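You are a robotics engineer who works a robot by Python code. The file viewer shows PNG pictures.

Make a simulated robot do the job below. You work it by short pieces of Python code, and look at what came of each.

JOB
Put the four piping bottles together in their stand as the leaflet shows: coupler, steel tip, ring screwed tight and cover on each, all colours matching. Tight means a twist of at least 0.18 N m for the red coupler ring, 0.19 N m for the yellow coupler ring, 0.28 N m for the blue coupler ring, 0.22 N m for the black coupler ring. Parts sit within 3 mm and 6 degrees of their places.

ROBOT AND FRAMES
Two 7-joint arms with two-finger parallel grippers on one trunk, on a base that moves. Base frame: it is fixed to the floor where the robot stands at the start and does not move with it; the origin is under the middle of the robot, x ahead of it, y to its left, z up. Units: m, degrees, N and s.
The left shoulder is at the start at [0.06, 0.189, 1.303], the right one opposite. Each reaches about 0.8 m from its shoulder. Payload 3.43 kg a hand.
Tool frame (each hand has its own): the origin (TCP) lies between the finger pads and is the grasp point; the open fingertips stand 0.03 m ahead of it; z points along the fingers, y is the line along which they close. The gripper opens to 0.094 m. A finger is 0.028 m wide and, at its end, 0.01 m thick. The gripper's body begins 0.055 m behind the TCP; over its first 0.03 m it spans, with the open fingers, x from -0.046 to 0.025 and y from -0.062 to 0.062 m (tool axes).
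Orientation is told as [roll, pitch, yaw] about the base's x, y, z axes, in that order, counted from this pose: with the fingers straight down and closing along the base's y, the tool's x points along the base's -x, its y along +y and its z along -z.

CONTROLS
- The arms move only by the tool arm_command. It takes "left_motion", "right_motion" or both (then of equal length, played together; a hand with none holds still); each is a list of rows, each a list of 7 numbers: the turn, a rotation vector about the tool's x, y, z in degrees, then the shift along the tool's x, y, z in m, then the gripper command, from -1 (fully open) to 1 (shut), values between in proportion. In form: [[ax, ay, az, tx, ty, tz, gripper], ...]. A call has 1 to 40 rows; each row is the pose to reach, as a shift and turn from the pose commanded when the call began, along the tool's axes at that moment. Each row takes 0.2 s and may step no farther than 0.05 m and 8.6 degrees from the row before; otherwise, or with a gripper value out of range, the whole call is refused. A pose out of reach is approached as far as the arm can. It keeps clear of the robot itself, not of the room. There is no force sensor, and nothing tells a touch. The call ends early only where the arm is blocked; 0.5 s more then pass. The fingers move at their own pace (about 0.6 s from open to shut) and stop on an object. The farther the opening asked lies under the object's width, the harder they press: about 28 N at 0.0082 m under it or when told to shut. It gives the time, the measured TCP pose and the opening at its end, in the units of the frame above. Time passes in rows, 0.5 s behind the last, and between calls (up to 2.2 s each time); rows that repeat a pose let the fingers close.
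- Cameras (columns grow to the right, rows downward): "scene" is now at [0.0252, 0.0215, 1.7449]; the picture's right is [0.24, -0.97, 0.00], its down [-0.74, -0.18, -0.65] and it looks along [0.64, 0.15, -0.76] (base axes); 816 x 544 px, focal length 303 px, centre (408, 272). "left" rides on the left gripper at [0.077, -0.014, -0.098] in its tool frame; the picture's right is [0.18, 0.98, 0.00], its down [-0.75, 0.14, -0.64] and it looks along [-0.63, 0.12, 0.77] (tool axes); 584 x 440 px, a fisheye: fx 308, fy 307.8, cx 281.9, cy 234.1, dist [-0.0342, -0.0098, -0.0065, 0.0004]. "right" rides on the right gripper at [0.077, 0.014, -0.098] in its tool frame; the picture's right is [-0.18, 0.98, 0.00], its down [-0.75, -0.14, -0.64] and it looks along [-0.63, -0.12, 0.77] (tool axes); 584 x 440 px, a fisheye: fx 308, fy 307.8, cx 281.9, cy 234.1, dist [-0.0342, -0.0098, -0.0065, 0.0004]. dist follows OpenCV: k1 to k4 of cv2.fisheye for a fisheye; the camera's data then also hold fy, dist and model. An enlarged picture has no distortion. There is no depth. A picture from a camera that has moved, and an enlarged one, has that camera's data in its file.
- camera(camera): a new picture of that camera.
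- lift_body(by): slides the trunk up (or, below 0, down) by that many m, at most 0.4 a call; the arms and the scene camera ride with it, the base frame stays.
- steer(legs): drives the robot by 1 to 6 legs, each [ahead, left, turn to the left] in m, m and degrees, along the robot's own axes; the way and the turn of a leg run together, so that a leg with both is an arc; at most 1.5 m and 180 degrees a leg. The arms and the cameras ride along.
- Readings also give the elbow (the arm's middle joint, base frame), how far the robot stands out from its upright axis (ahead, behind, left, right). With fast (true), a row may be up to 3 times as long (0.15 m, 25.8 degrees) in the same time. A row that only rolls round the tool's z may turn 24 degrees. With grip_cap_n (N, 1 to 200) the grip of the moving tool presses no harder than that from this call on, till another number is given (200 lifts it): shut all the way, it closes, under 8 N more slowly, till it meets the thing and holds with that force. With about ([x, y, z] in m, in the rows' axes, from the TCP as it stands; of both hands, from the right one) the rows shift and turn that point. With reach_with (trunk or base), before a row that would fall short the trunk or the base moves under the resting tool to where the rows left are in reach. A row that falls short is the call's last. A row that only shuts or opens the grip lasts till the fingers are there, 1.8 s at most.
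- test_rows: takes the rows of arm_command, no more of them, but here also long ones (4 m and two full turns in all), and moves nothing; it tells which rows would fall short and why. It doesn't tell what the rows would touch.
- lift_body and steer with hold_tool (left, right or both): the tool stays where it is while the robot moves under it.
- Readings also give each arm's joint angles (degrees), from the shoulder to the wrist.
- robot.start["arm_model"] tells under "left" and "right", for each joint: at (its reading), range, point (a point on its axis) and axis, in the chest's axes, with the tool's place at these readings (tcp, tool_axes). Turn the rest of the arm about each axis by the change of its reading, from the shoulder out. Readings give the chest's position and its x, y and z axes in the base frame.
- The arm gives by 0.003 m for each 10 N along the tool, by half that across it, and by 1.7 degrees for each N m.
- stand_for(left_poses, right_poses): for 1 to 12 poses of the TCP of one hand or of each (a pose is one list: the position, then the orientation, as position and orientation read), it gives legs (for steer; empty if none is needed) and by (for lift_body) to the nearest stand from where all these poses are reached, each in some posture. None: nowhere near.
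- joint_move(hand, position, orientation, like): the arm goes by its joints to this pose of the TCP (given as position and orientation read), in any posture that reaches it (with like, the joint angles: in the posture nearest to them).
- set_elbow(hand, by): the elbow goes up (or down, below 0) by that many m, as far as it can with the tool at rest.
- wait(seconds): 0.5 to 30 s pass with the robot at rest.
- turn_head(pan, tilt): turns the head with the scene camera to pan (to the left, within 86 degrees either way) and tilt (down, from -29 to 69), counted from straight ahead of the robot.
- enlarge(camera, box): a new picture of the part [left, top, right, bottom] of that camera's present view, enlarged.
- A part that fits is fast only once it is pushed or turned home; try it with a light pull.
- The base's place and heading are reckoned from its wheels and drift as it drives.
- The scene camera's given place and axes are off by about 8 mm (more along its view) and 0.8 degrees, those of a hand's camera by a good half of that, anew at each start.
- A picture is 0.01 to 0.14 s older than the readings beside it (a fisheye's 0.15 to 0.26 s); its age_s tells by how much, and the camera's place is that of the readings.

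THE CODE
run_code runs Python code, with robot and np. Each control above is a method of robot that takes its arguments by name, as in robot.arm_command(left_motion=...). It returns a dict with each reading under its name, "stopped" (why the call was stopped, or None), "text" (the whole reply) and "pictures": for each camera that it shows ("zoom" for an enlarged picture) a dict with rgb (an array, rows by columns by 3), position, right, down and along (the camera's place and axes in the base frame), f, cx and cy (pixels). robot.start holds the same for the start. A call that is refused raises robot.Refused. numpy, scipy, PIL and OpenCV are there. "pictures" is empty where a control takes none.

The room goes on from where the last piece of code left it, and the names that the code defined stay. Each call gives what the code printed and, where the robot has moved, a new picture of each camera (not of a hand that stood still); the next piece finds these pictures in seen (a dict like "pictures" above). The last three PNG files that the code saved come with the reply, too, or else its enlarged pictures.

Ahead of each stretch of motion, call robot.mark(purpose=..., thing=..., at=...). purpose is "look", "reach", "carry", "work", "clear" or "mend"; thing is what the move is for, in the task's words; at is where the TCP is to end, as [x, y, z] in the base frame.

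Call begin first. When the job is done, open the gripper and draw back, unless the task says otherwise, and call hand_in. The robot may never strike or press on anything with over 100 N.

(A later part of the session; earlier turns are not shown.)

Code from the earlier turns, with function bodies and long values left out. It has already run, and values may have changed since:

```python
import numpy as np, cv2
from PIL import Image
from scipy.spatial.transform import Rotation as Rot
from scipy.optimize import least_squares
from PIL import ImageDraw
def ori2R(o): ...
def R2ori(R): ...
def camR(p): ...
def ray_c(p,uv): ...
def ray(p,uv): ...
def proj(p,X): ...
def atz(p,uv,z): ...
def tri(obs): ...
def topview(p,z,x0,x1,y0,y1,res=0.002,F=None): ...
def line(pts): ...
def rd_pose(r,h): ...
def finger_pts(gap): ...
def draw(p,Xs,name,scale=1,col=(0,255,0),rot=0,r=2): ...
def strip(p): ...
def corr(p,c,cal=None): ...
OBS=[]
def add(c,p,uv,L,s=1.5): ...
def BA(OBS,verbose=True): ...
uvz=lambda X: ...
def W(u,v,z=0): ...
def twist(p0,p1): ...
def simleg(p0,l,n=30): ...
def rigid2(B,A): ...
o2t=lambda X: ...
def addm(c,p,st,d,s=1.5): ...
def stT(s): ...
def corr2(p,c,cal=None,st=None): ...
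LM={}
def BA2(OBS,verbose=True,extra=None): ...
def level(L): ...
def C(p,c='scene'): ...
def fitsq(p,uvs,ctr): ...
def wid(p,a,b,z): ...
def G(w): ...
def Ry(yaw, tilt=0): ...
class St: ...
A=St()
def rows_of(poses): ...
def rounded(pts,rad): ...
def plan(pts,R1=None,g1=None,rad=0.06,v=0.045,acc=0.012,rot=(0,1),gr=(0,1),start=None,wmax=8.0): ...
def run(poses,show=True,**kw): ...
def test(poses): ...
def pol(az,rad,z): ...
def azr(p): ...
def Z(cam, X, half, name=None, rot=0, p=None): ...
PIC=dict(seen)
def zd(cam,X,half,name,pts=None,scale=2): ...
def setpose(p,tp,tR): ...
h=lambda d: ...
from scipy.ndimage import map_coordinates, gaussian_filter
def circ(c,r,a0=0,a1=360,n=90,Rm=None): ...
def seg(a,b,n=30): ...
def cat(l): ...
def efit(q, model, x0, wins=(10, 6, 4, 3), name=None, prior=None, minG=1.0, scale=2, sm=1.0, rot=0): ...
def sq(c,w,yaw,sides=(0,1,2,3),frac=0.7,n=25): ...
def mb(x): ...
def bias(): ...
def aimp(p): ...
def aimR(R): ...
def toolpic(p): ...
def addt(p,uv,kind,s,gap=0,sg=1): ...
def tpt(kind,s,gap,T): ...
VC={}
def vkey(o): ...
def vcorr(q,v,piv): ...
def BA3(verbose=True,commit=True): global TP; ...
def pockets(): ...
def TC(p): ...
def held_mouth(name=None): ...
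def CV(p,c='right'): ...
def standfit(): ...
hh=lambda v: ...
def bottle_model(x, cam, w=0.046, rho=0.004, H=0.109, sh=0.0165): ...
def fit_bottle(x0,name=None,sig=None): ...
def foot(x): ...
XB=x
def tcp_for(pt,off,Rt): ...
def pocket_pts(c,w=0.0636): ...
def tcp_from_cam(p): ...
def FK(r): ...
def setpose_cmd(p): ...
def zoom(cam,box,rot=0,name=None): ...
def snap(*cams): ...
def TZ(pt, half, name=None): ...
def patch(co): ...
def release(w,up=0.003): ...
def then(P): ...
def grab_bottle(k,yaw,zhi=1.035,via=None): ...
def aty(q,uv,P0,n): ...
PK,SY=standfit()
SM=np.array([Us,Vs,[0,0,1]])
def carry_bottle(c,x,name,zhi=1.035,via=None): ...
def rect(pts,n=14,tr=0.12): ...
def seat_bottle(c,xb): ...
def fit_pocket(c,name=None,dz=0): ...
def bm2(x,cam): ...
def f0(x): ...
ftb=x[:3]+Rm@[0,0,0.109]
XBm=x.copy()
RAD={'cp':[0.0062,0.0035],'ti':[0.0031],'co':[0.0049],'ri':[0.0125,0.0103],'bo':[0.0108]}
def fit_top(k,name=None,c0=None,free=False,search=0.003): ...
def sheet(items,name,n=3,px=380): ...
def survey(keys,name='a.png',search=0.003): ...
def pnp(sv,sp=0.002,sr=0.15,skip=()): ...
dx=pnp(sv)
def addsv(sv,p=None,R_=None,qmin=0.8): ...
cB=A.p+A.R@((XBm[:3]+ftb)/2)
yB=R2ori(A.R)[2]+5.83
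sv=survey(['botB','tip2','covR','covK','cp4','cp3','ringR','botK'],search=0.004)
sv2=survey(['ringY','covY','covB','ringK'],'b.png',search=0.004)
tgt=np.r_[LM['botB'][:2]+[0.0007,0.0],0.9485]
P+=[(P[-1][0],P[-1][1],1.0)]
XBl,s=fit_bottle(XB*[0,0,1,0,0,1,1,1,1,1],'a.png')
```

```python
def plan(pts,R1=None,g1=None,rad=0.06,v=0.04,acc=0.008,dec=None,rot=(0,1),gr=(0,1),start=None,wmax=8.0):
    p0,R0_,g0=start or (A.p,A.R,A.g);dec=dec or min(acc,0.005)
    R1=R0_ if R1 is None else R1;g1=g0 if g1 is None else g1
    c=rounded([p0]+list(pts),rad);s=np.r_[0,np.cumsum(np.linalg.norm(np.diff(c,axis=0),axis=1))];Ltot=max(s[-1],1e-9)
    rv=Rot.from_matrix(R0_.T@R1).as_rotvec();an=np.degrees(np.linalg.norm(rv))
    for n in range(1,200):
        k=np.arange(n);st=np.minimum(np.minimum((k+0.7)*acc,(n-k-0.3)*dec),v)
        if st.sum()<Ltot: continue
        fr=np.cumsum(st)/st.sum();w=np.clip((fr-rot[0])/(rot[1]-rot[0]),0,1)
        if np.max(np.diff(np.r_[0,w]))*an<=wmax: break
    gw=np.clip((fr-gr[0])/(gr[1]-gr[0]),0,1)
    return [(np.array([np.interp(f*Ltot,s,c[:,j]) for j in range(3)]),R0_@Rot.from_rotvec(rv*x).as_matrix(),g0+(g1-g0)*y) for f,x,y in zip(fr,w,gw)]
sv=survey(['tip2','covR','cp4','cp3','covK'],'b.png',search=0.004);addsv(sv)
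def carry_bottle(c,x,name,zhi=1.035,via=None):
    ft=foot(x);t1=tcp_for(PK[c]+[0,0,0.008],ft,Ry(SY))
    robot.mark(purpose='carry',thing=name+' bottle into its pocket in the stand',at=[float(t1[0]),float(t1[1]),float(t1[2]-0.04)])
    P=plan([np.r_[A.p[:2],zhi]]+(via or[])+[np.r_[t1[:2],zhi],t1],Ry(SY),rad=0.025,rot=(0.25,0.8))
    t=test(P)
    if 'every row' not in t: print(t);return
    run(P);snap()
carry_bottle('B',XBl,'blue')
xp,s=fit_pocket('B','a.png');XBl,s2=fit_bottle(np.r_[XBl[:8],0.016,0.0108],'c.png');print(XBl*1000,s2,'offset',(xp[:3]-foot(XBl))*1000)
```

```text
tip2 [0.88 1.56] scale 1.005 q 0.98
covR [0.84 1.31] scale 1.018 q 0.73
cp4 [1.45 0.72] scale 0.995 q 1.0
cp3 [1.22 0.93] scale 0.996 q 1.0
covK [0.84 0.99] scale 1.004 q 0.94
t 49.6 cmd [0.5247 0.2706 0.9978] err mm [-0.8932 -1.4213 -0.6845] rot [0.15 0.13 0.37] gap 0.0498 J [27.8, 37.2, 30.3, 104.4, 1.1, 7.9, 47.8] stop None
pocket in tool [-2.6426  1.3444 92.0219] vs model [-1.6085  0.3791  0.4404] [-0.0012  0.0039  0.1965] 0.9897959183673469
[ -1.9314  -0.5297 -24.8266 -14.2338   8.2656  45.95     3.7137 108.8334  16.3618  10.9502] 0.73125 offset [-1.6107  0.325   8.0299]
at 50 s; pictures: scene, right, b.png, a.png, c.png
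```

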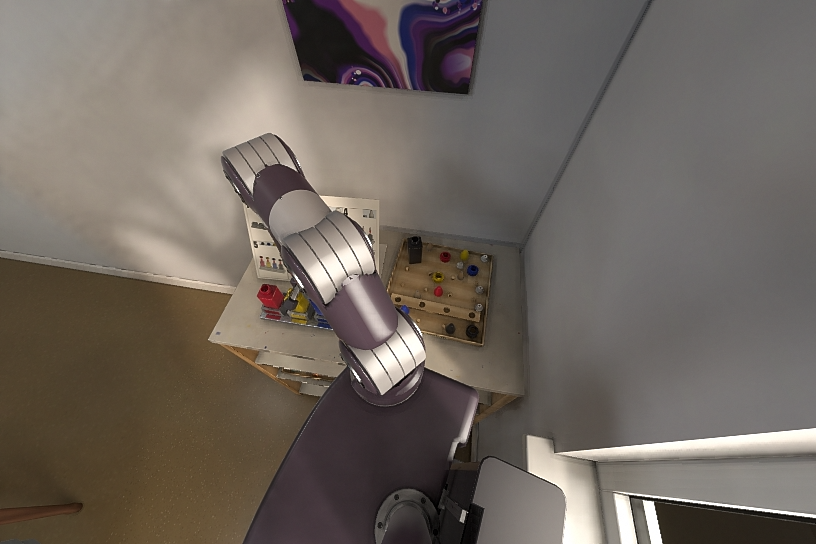

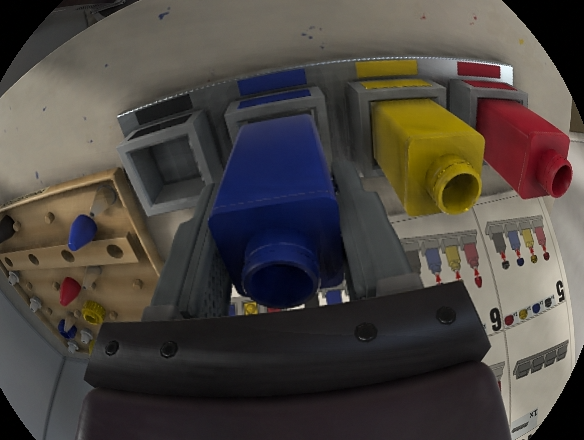

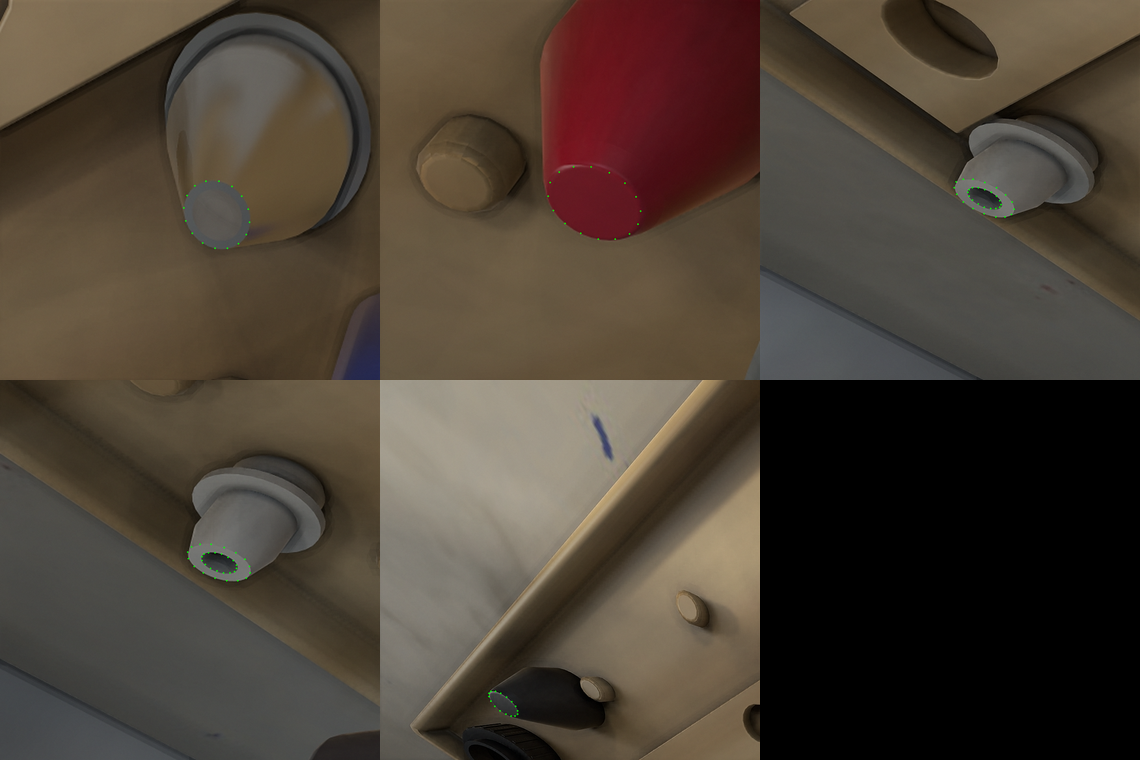

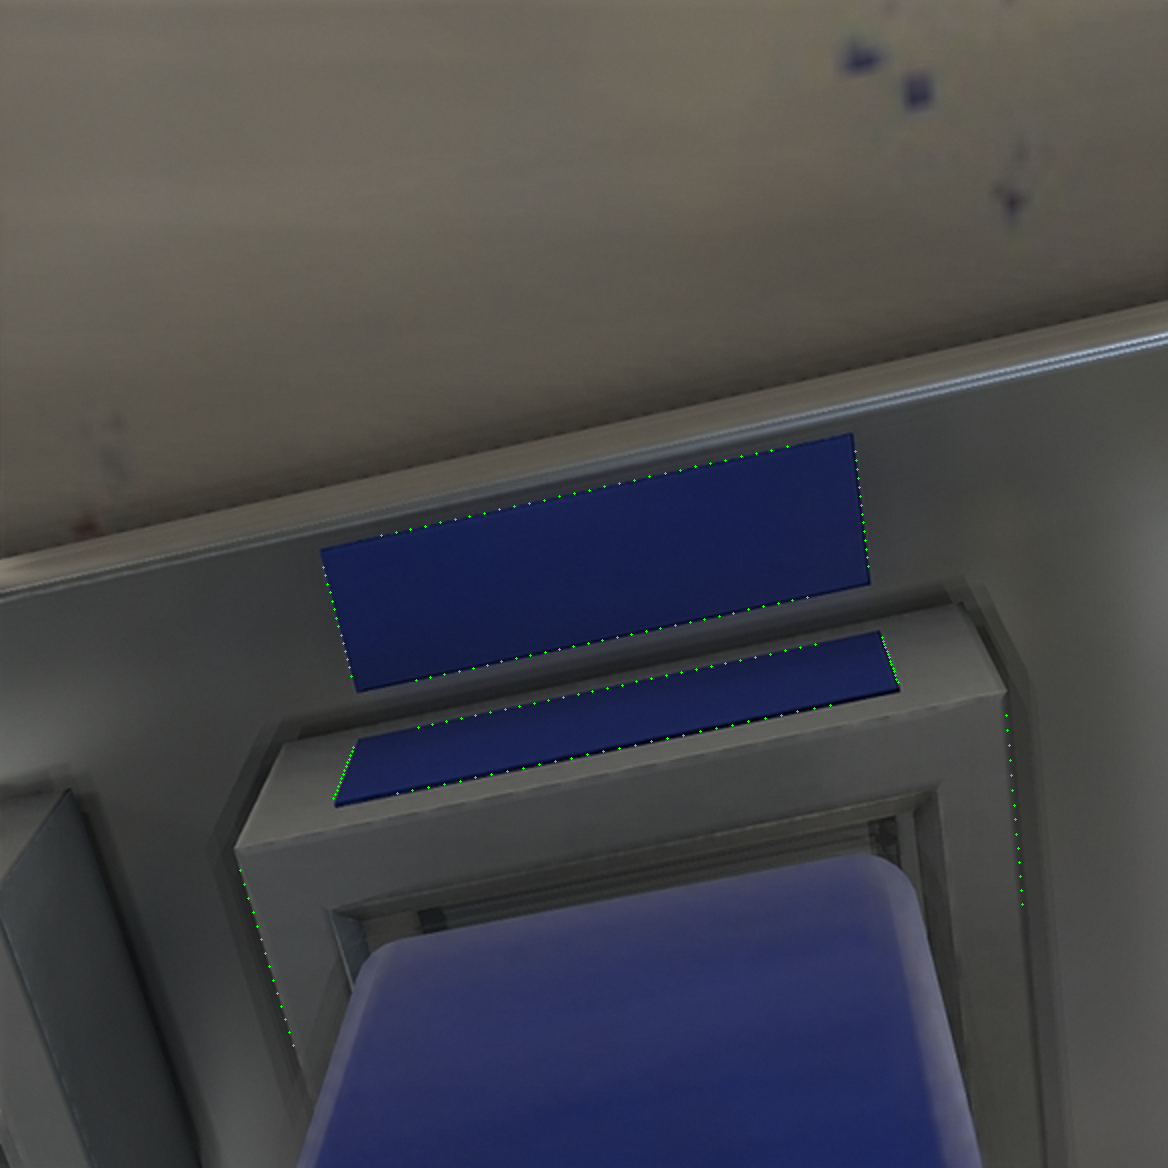

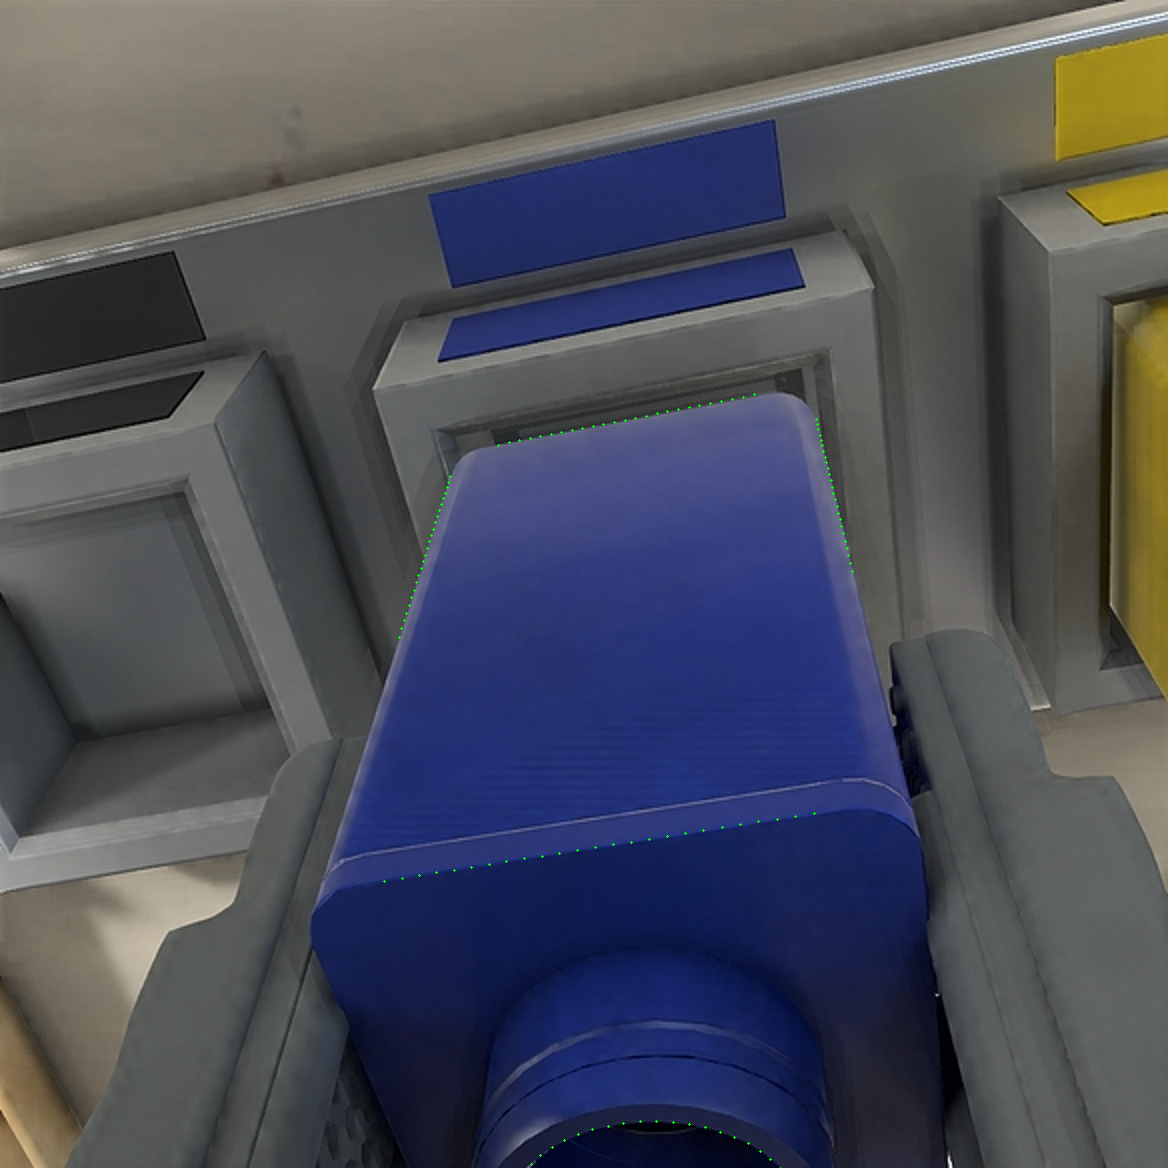

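```python
d=xp[:3]-foot(XBl)
off=np.array([0.001,0.0012,0])
for o in OBS:
    if o[0]=='right' and any(np.allclose(o[1]['tp'],l[0]) for l in A.log[-3:]): setpose(o[1],o[1]['tp']-off,o[1]['tR'])
A.p=A.p-off
p0=A.p+A.R@np.r_[d[:2],0]
P=plan([p0+[0,0,-d[2]+0.003],p0+[0,0,-d[2]-0.0322-0.003]],v=0.008,acc=0.003,dec=0.002,rad=0.002)
run(P);snap();xp,s=fit_pocket('B',None,0.004)
def stand_in_tool(c,xp):
    Rm=Rot.from_rotvec(xp[3:]).as_matrix()@A.R.T@SM.T
    return Rm,{k:xp[:3]+Rm@SM@(PK[k]-PK[c]) for k in PK}
def fit_axis(base,Rm,h0,rs,name=None,hs=0.004,lat=0.0004,half=None,arcs=(0,360)):
    # circles on a pocket's axis, in the tool frame: returns u,v offset and height over the pocket rim
    q0=TC(PIC['right']);cen=base+Rm@[0,0,h0];d=np.linalg.norm(cen-q0['position'])
    z=TZ(cen,half or max(28,308*(max(rs)+0.008)/d));q=TC(z)
    m=lambda x:cat([circ(base+Rm@x[:3],r_,*arcs,n=48,Rm=Rm) for r_ in rs])
    im=gaussian_filter(q['rgb'].astype(float),(1.5,1.5,0));gx=np.gradient(im,axis=1);gy=np.gradient(im,axis=0)
    def score(x):
        P,T=m(x);u=proj(q,P);t=proj(q,P+T*1e-4)-u;t/=np.linalg.norm(t,axis=1)[:,None]
        i=np.clip(np.round(u[:,1]).astype(int),0,583);j=np.clip(np.round(u[:,0]).astype(int),0,583)
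        return np.sqrt(np.linalg.norm(-t[:,1:2]*gx[i,j]+t[:,0:1]*gy[i,j],axis=1)).mean()
    xb=max((np.array([a,b,h0+c_]) for a in np.arange(-.0015,.00151,.0003) for b in np.arange(-.0015,.00151,.0003) for c_ in np.arange(-hs,hs+1e-6,.0004)),key=score)
    x,s=efit(q,m,xb,wins=(5,3,2),prior=lambda x:x[:2]/lat*2,minG=0.6)
    return x,s,(q,m(x)[0][::3])
Rm,cs=stand_in_tool('B',xp);its=[]
for k in 'BYR':
    x,s,it=fit_axis(cs[k],Rm,0.077,[0.0108]);print(k,x*1000,s);its.append(it)
sheet(its,'a.png')
```

```text
t 51.5 cmd [0.5247 0.2707 0.9546] err mm [0.8847 0.4921 4.9454] rot [ 0.19 -0.23  0.27] gap 0.0498 J [27.8, 44.2, 31.3, 99.4, -1.2, 5.0, 50.1] stop None
pocket in tool [-0.5762  1.0351 50.8917] vs model [0.3852 0.1218 2.5401] [-0.0001  0.0048  0.1865] 0.9693877551020409
B [ 1.19   -1.1458 79.5386] 0.5833333333333334
Y [ 1.1504 -1.0899 78.383 ] 0.9375
numpy/_core/fromnumeric.py:3860: RuntimeWarning: Mean of empty slice.
  return _methods._mean(a, axis=axis, dtype=dtype,
numpy/_core/_methods.py:144: RuntimeWarning: invalid value encountered in scalar divide
  ret = ret.dtype.type(ret / rcount)
R [-0.  -0.  80.6] nan
at 52 s; pictures: scene, right, a.png
```

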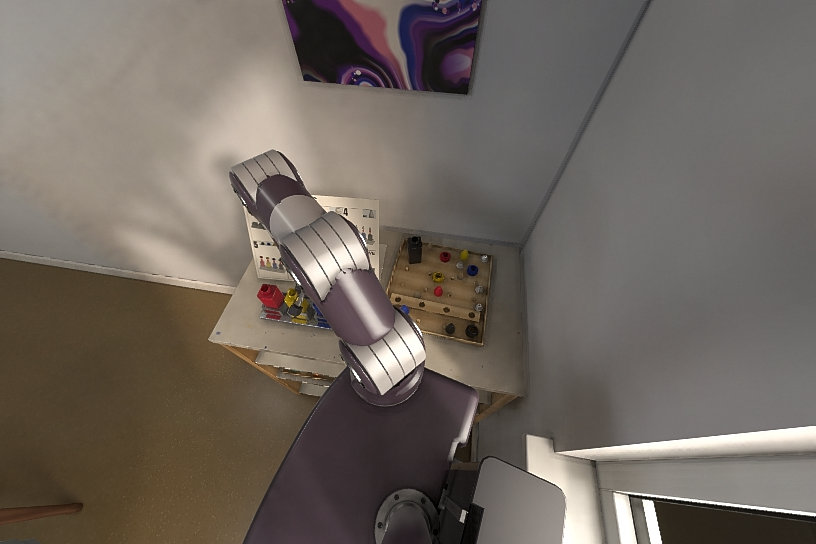

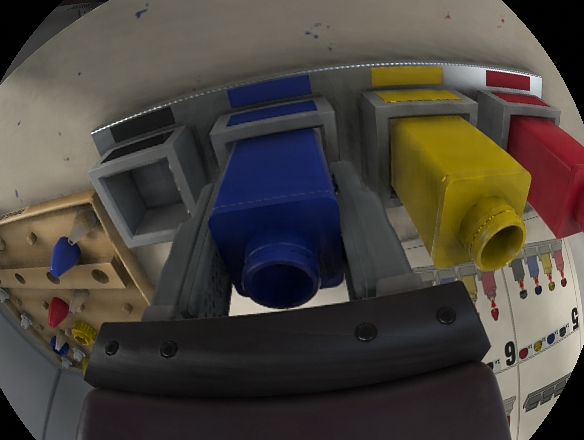

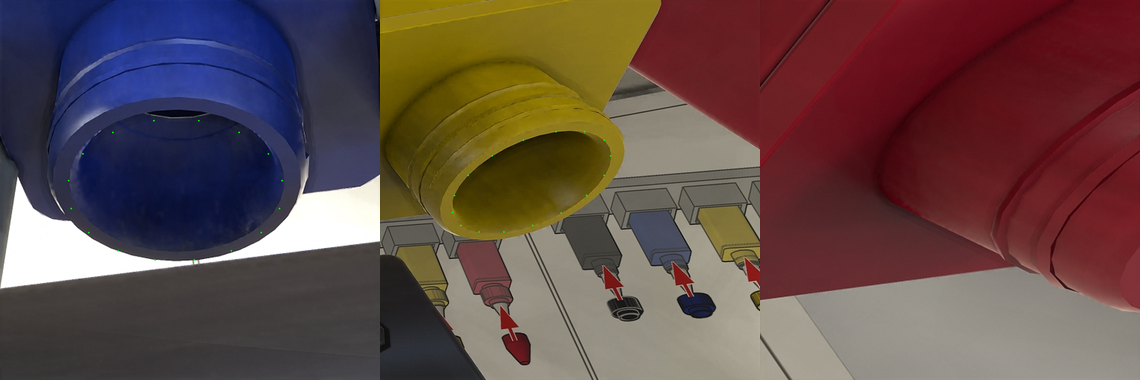

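```python
def letgo(w,thing,up=0.003,zhi=1.04):
    robot.mark(purpose='clear',thing=thing,at=[float(A.p[0]),float(A.p[1]),float(zhi)])
    P=[(A.p+[0,0,up],A.R,A.g),(A.p+[0,0,up],A.R,G(w))]
    run(P,show=False)
def go(P):
    t=test(P)
    if 'every row' not in t: print(t);raise RuntimeError('reach')
    run(P);snap()
letgo(0.068,'blue bottle')
tg=np.r_[LM['botK'][:2],1.022]
robot.mark(purpose='reach',thing='black bottle',at=[float(tg[0]),float(tg[1]),0.9485])
go(plan([np.r_[A.p[:2],1.05],W(0.37,0.67,1.05),np.r_[tg[:2],1.04],tg],Ry(55.9),G(0.072),rad=[0.025,0.08,0.02],rot=(0.25,0.85),gr=(0.3,0.8)))
RAD['bo']=[0.0108,0.0127]
sv=survey(['botK','tip4','ringR','ringY','covR','tip2','cp2','tip1','ringB'],search=0.004)
zb_=Z('right',LM['botK'],60);q=C(zb_,'right');c0=sv['botK'][0]
x,s=efit(q,lambda x:sq(np.array([x[0],x[1],0.9573]),0.0462,x[2],sides=(1,3)),[*c0[:2],np.radians(55.9)],name='b.png',prior=lambda x:(x[:2]-c0[:2])/0.001);print(x,np.degrees(x[2]),s)
```

```text
t 56.6 cmd [0.8734 0.2648 1.022 ] err mm [-0.0278 -1.6883 -2.2   ] rot [ 0.03 -0.14  0.2 ] gap 0.0718 J [74.6, 54.4, 15.7, 73.6, 0.1, 36.2, -13.7] stop None
botK [-1.15  1.6 ] scale 1.006 q 0.73
tip4 [-1.    2.11] scale 0.992 q 1.0
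ringR [-1.85  1.88] scale 0.995 q 0.99
ringY [-1.67  1.98] scale 0.994 q 0.99
covR [ 1.25 -3.5 ] scale 1.0 q nan
Traceback (most recent call last):
  File "code50", line 32, in survey
    c,sc_,s,z,uv,q=fit_top(k,search=search);out[k]=(c,sc_,s,z,uv);print(k,((c-LM[k])*1000)[:2].round(2),'scale',round(sc_,3),'q',round(s,2))
                   ~~~~~~~^^^^^^^^^^^^^^^^^
  File "code50", line 7, in fit_top
    z=zoom('right',[int(round(x)) for x in(max(0,uv[0]-half),max(0,uv[1]-half),min(584,uv[0]+half),min(440,uv[1]+half))]);q=C(z,'right')
  File "code40", line 4, in zoom
    p=_zoom(cam,box,rot,name)
  File "code2", line 2, in zoom
    r=robot.enlarge(camera=cam,box=box)
Refused: -30 is not a number from 0 to 440
at 57 s; pictures: scene, right, 177_zoom.png, 178_zoom.png, 179_zoom.png
```

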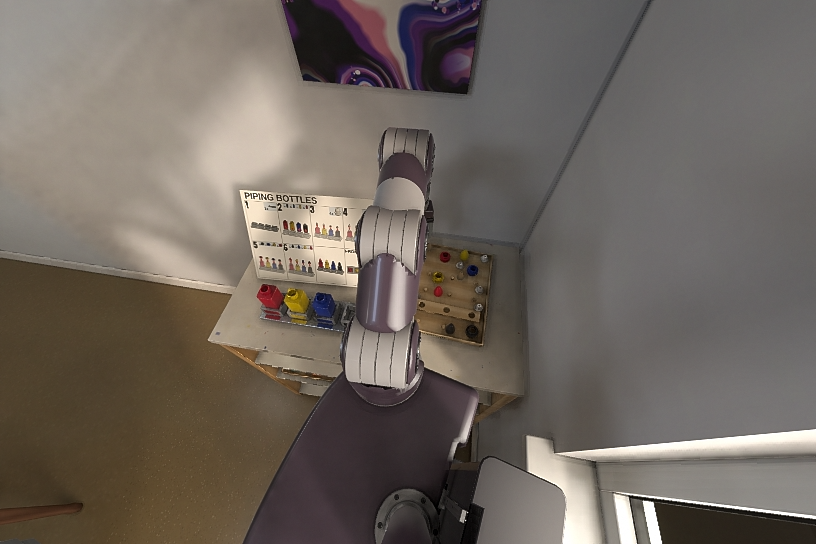

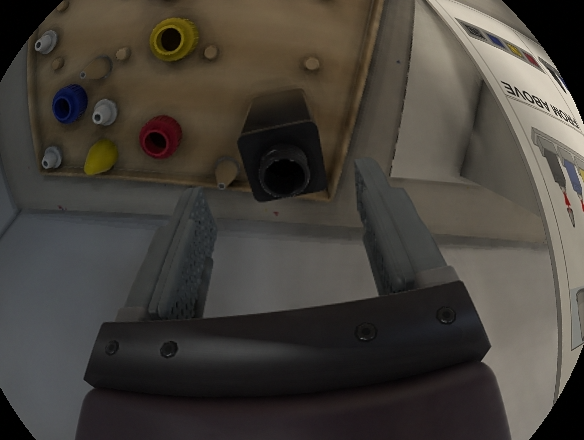

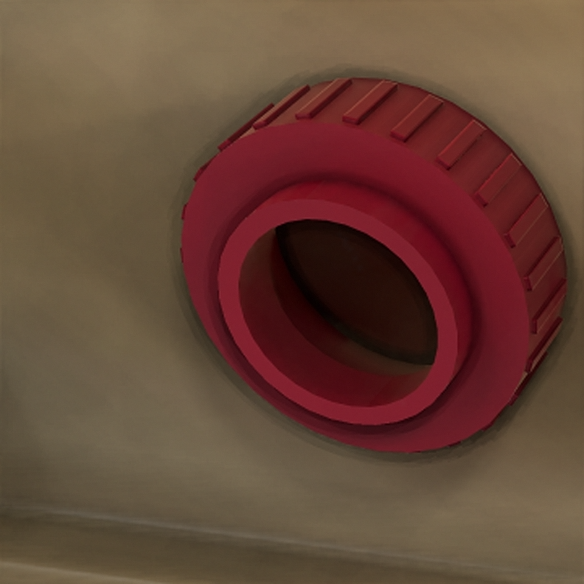

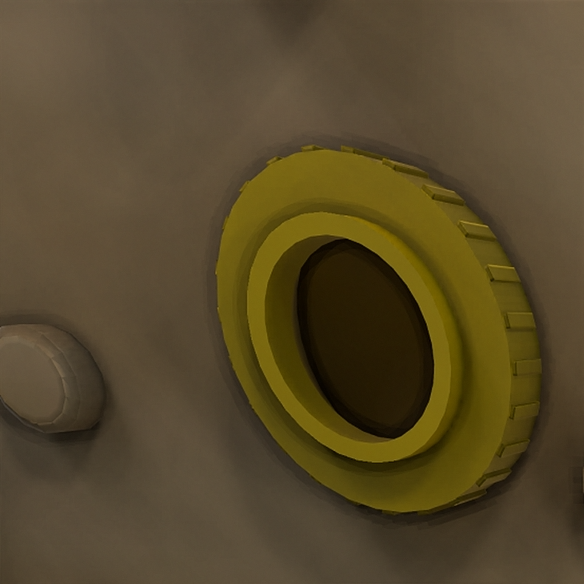

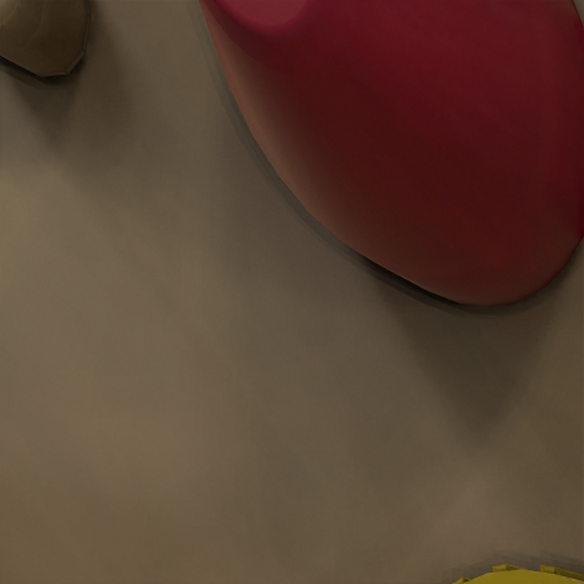

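```python
def survey(keys,name='a.png',search=0.003):
    out={};items=[]
    for k in keys:
        uv=proj(C(PIC['right'],'right'),LM[k])[0]
        if not(20<uv[0]<564 and 15<uv[1]<315): continue
        c,sc_,s,z,uv,q=fit_top(k,search=search);out[k]=(c,sc_,s,z,uv);print(k,((c-LM[k])*1000)[:2].round(2),'scale',round(sc_,3),'q',round(s,2))
        items.append((q,cat([circ(c,r_*sc_,n=16) for r_ in RAD[k[:2]]])[0]))
    if items and name: sheet(items,name,px=300,n=4)
    return out
sv=survey(['botK','tip4','ringR','ringY','cp2','tip1','ringB','cp1','cp3','covY'],search=0.004)
zb_=Z('right',LM['botK'],60);q=C(zb_,'right');c0=sv['botK'][0]
x,s=efit(q,lambda x:sq(np.array([x[0],x[1],0.9573]),0.0462,x[2],sides=(1,3)),[*c0[:2],np.radians(55.9)],name='b.png',prior=lambda x:(x[:2]-c0[:2])/0.001);print(x,np.degrees(x[2]),s)
addsv({k:v for k,v in sv.items() if k[:2]!='co'})
LMold=dict(LM);sd=BA3()
for k,v in VC.items():
    if k[0]=='right':print(np.array(k[1:]),v[:3]*1000,np.degrees(v[3:]))
for k in sd:
    if k[:2] in('bo','co','cp','ri','ti'):print(k,LM[k],(LM[k]-LMold[k])*1000)
print(standfit())
```

```text
botK [-1.14  1.59] scale 1.006 q 0.74
tip4 [-1.    2.12] scale 0.992 q 1.0
ringR [-1.85  1.88] scale 0.995 q 0.99
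ringY [-1.67  1.98] scale 0.995 q 0.99
cp2 [-1.64  2.2 ] scale 0.987 q 1.0
tip1 [-1.78  2.7 ] scale 0.989 q 1.0
ringB [-2.21  2.52] scale 0.995 q 0.93
cp1 [-1.68  2.73] scale 0.988 q 0.99
cp3 [-1.54  2.91] scale 0.982 q 0.99
covY [-3.02  2.1 ] scale 1.073 q 0.85
[0.8723 0.2664 1.0289] 58.95378455813377 0.36000000000000004
scene [ 3.8131 -1.5496 -8.4404] [ 0.767  -0.1128  0.3686] sd [1.9326 1.7412 1.5638] [0.1057 0.1151 0.0922]
left [3.0689 1.3588 4.4784] [ 0.2813 -0.158   0.0417] sd [1.267  1.2633 1.4638] [0.2478 0.2137 0.1871]
right [ 0.4935 -2.1283  2.1925] [0.7685 0.0543 0.4709] sd [0.2018 0.4753 0.7942] [0.0727 0.0594 0.0491]
rms 0.49430373957726625 tool [ 23.7856 -63.0731  21.4551  39.11    13.3975   0.6565  30.0435] tool rms 0.4237583150599596 view rms 0.6223018096657026 2.184994401668195
[0.2661 0.0454 1.2998] [0.1377 0.0789 0.0189] [ 0.0289 -0.0201 -0.012 ]
[ 0.2727 -0.0078  1.2986] [0.0031 0.1636 0.0612] [ 0.0407 -0.0189  0.0334]
[0.3449 0.3637 1.1029] [-0.8546  0.1905 -0.2595] [0.0025 0.0147 0.0124]
[ 0.8688 -0.0134  1.1376] [-0.9546  0.3211 -0.7806] [-0.0586  0.0332 -0.0579]
[ 0.8723 -0.0127  1.0457] [0.0614 0.0718 0.0225] [0.0012 0.0014 0.0217]
[0.6667 0.0459 1.0465] [0.6681 0.1059 0.5958] [-0.0092 -0.0336  0.0552]
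[0.733  0.1661 1.1158] [ 0.8395 -0.056  -0.0982] [ 0.0805 -0.0251 -0.1465]
[0.7337 0.1667 1.0464] [-0.1196  0.0769 -0.2046] [0.0291 0.0022 0.0123]
[0.7472 0.2082 1.09  ] [-0.3552  0.1236 -0.0949] [ 0.0063 -0.011   0.0499]
[0.8186 0.2086 1.1198] [ 0.4267 -1.0925  0.7433] [-0.1735 -0.0252 -0.0081]
board [0.5437 0.0946 0.1049] [ 0.4652  0.2448 -3.9892]
botK [0.873  0.2652 0.973 ] [-0.4135  0.4105 -0.2134]
botR [0.8959 0.0586 0.9728] [-0.1865  0.2695 -0.2949]
botY [0.7447 0.0493 0.9728] [-0.0749  0.1531 -0.3172]
covB [0.7124 0.1286 0.8999] [-0.2913  0.1954 -0.2246]
covK [ 0.7818 -0.0098  0.9005] [-0.1804  0.0555 -0.1144]
covR [0.8428 0.1091 0.9004] [-0.3587  0.0931 -0.1326]
covY [1.0143 0.1561 0.9001] [-1.0401  0.1564 -0.3395]
cp1 [1.0583 0.1004 0.8867] [ 0.285   0.5671 -0.161 ]
cp2 [0.9721 0.1357 0.8867] [-0.2956  0.3099 -0.0826]
cp3 [0.9507 0.0255 0.8867] [-0.2212  0.1955  0.0172]
cp4 [ 0.9005 -0.0171  0.8868] [-0.0528  0.2159  0.1266]
ringB [0.9899 0.0933 0.8851] [-0.5563  0.2858 -0.1849]
ringK [ 0.8252 -0.0594  0.8851] [ 0.195   0.1281 -0.1854]
ringR [0.9572 0.196  0.8853] [-0.6812  0.3988 -0.0404]
ringY [0.8795 0.15   0.885 ] [-0.76    0.0675 -0.3337]
tip1 [0.9419 0.1037 0.8966] [-0.2805  0.4197 -0.4417]
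tip2 [0.781  0.1446 0.8968] [-0.2178  0.4322 -0.3124]
tip3 [0.6577 0.1485 0.897 ] [-0.3344  0.1609 -0.2405]
tip4 [0.9442 0.2639 0.8967] [ 0.1027  0.9244 -0.3856]
stand [ 0.4972  0.3045 -0.87    0.0848  0.0635] res 0.32780586601682815 0.9060464085323822
({'R': array([0.4152, 0.4017, 0.906 ]), 'Y': array([0.4699, 0.3369, 0.906 ]), 'B': array([0.5245, 0.2721, 0.906 ]), 'K': array([0.5792, 0.2073, 0.906 ])}, np.float64(40.152740455031655))
at 57 s; pictures: a.png, b.png
```

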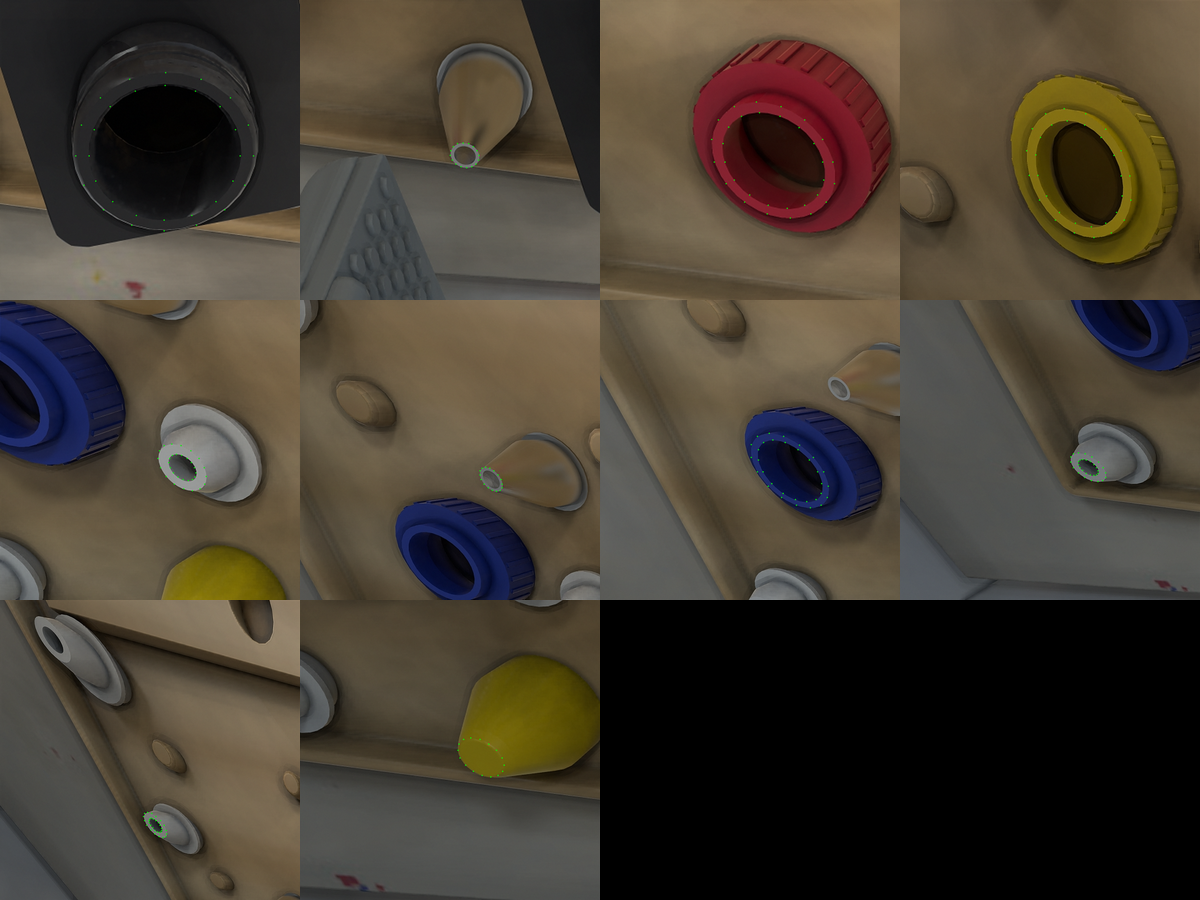

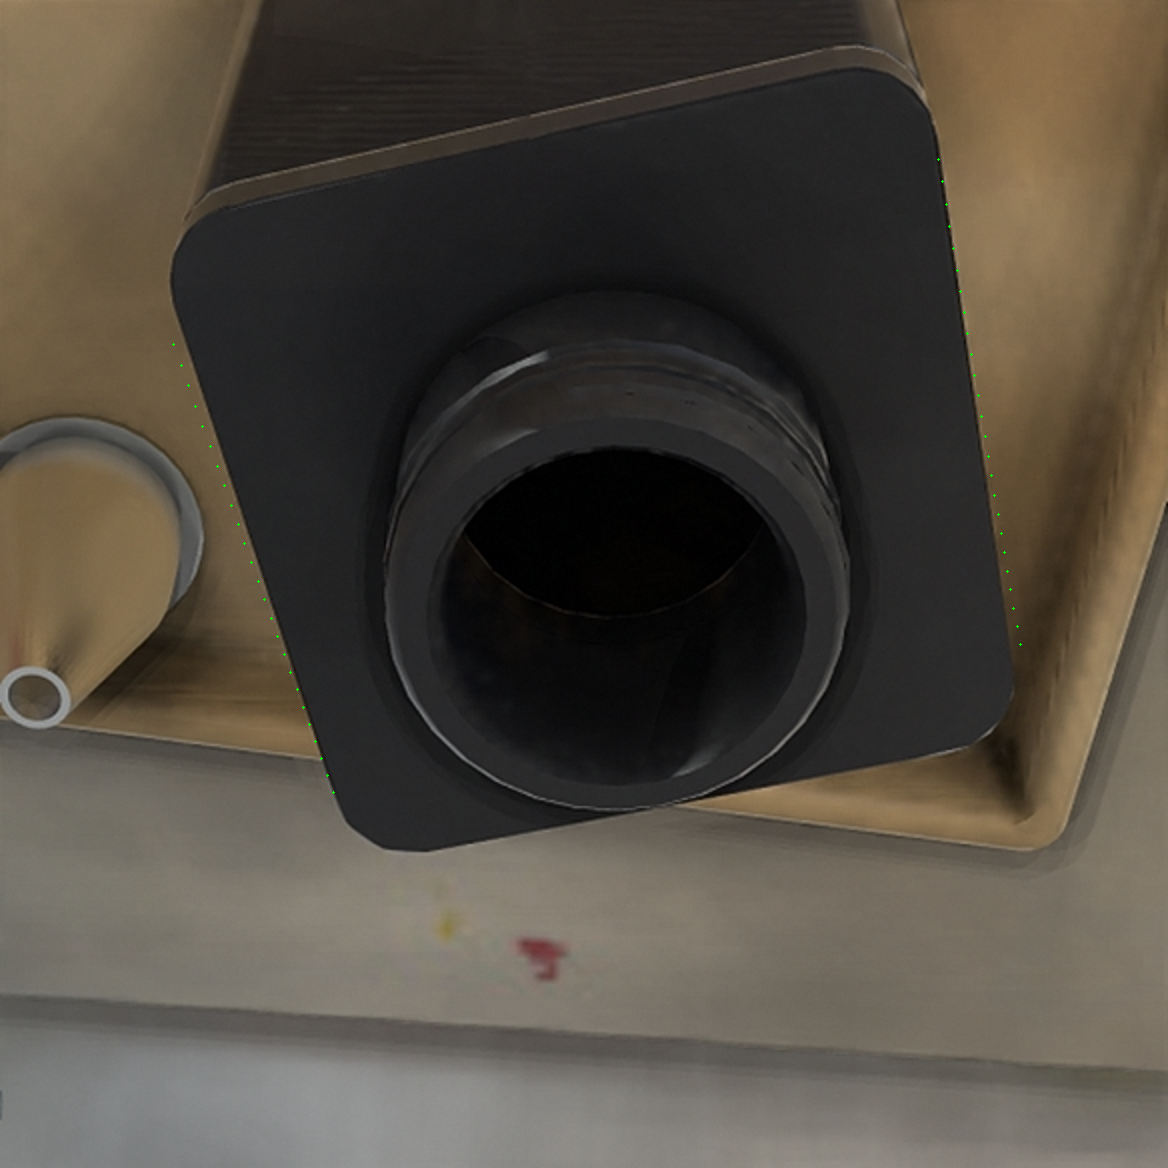

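```python
PK,SY=standfit()
tgt=np.r_[LM['botK'][:2]+[-0.0005,0.001],0.9485]
P=plan([tgt],Ry(56.7),v=0.016,acc=0.006,rot=(0,0.4));P+=[(P[-1][0],P[-1][1],1.0)]
go(P)
XK,s=fit_bottle(np.r_[0,-0.0005,-0.025,-0.01,0,0.046,0.004,0.109,0.016,0.0108]);print(XK*1000,s,foot(XK)*1000)
assert abs(A.gap-0.05)<0.002 and np.abs(foot(XK)[:2]).max()<0.004
carry_bottle('K',XK,'black',via=[W(0.35,0.68,1.035)])
xp,s=fit_pocket('K','a.png');XK,s2=fit_bottle(np.r_[XK[:8],0.016,0.0108],'c.png');print(XK*1000,s2,'offset',(xp[:3]-foot(XK))*1000)
```

```text
stand [ 0.4972  0.3045 -0.87    0.0848  0.0635] res 0.32780586601682815 0.9060464085323822
t 59.4 cmd [0.8725 0.2662 0.9485] err mm [0.2857 1.1012 0.2   ] rot [ 0.47  0.17 -0.1 ] gap 0.0502 J [74.3, 65.3, 16.5, 66.2, 0.9, 31.8, -14.6] stop None
[  0.6979  -0.0272 -25.1976   8.1961  -0.2166  45.7832   5.5233 109.3269  15.5294  10.4669] 0.7749999999999999 [ 0.6742 -0.9232 84.1256]
t 63.2 cmd [0.5791 0.2084 0.9982] err mm [-0.9323  0.4845 -0.072 ] rot [ 0.13 -0.15  0.25] gap 0.05 J [39.2, 29.1, 40.0, 110.7, 4.6, 0.0, 33.0] stop None
pocket in tool [-0.3332 -1.4064 92.1545] vs model [-1.0075 -0.4831  0.0289] [-0.0016  0.0048  0.1135] 0.9846938775510204
[  1.5238   0.1018 -26.2959   9.2465  -0.7069  45.7255   6.5382 109.6207  15.79    10.6094] 0.75 offset [-1.7796 -0.4945  8.8344]
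at 63 s; pictures: scene, right, a.png, c.png
```

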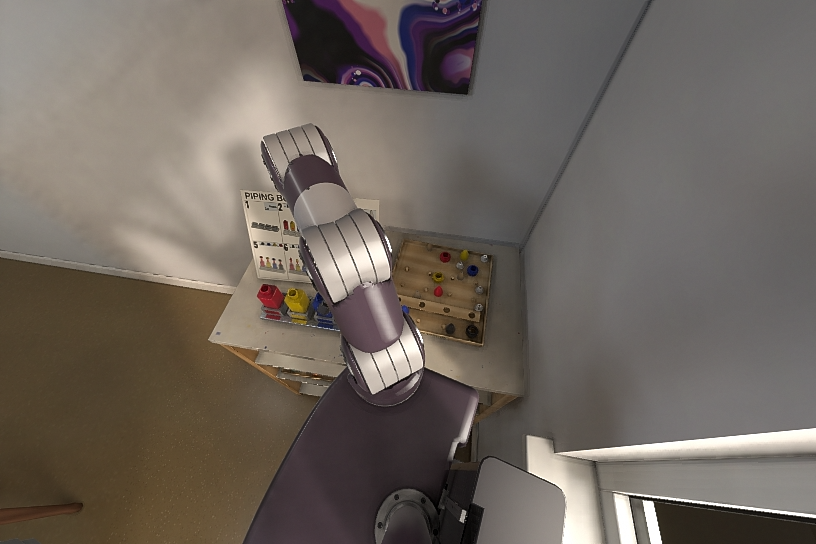

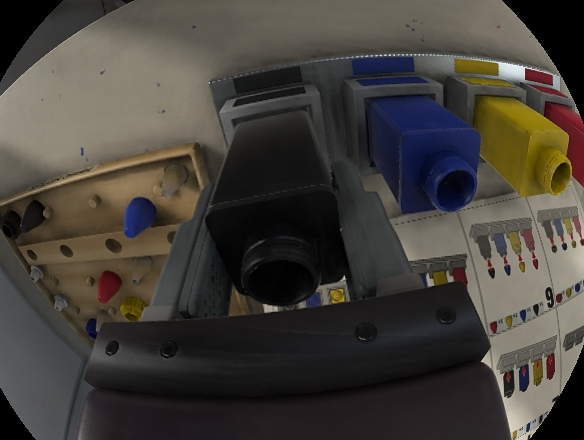

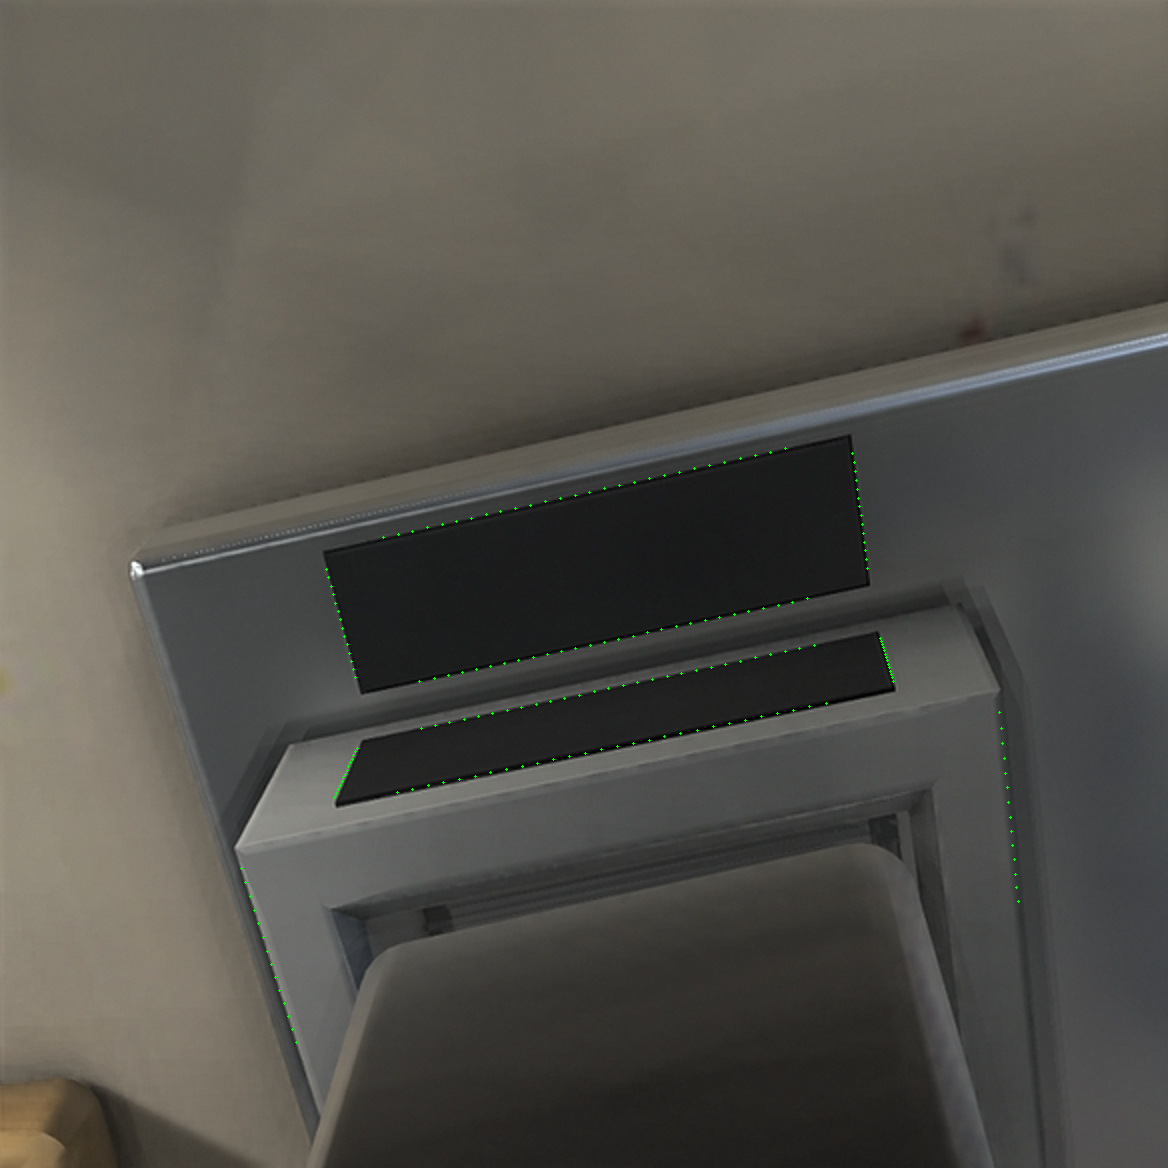

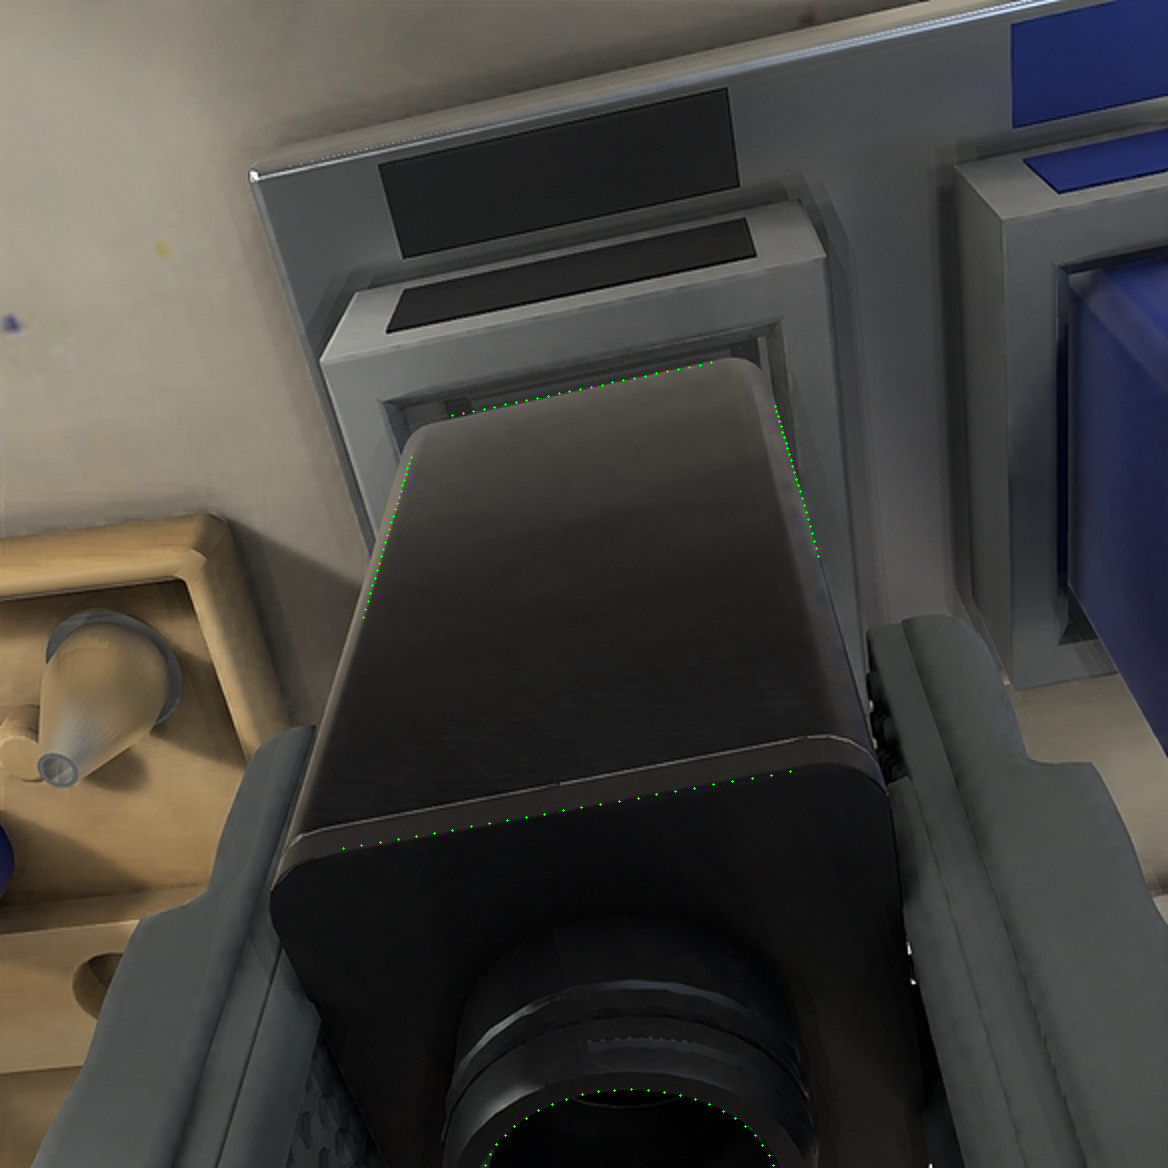

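```python
d=xp[:3]-foot(XK)+[0.0003,0,0]
p0=A.p+A.R@np.r_[d[:2],0];R1=A.R@Rot.from_euler('z',0.9,degrees=True).as_matrix()
P=plan([p0+[0,0,-d[2]+0.003],p0+[0,0,-d[2]-0.0322-0.003]],R1,v=0.008,acc=0.003,dec=0.002,rad=0.002,rot=(0,0.15))
go(P);xp,s=fit_pocket('K',None,0.004)
Rm,cs=stand_in_tool('K',xp);its=[]
for k in 'KBY':
    x,s,it=fit_axis(cs[k],Rm,0.077,[0.0108,0.0127]);print(k,x*1000,s);its.append(it)
sheet(its,'a.png')
```

```text
t 65.2 cmd [0.5806 0.209  0.9541] err mm [ 0.3179 -1.2916  4.9624] rot [ 0.47 -0.26  0.05] gap 0.05 J [39.6, 29.2, 53.1, 97.3, 8.1, -0.1, 30.0] stop None
pocket in tool [ 1.7134 -0.5913 51.0101] vs model [-0.4335 -0.1289  2.9189] [-0.002   0.6683  0.0134] 0.9897959183673469
K [-0.714  -1.2975 78.3053] 0.6770833333333334
B [ 0.6078 -1.4415 78.2699] 0.8645833333333333
Y [ 0.0098  1.234  77.165 ] 0.04166666666666667
at 65 s; pictures: scene, right, a.png
```

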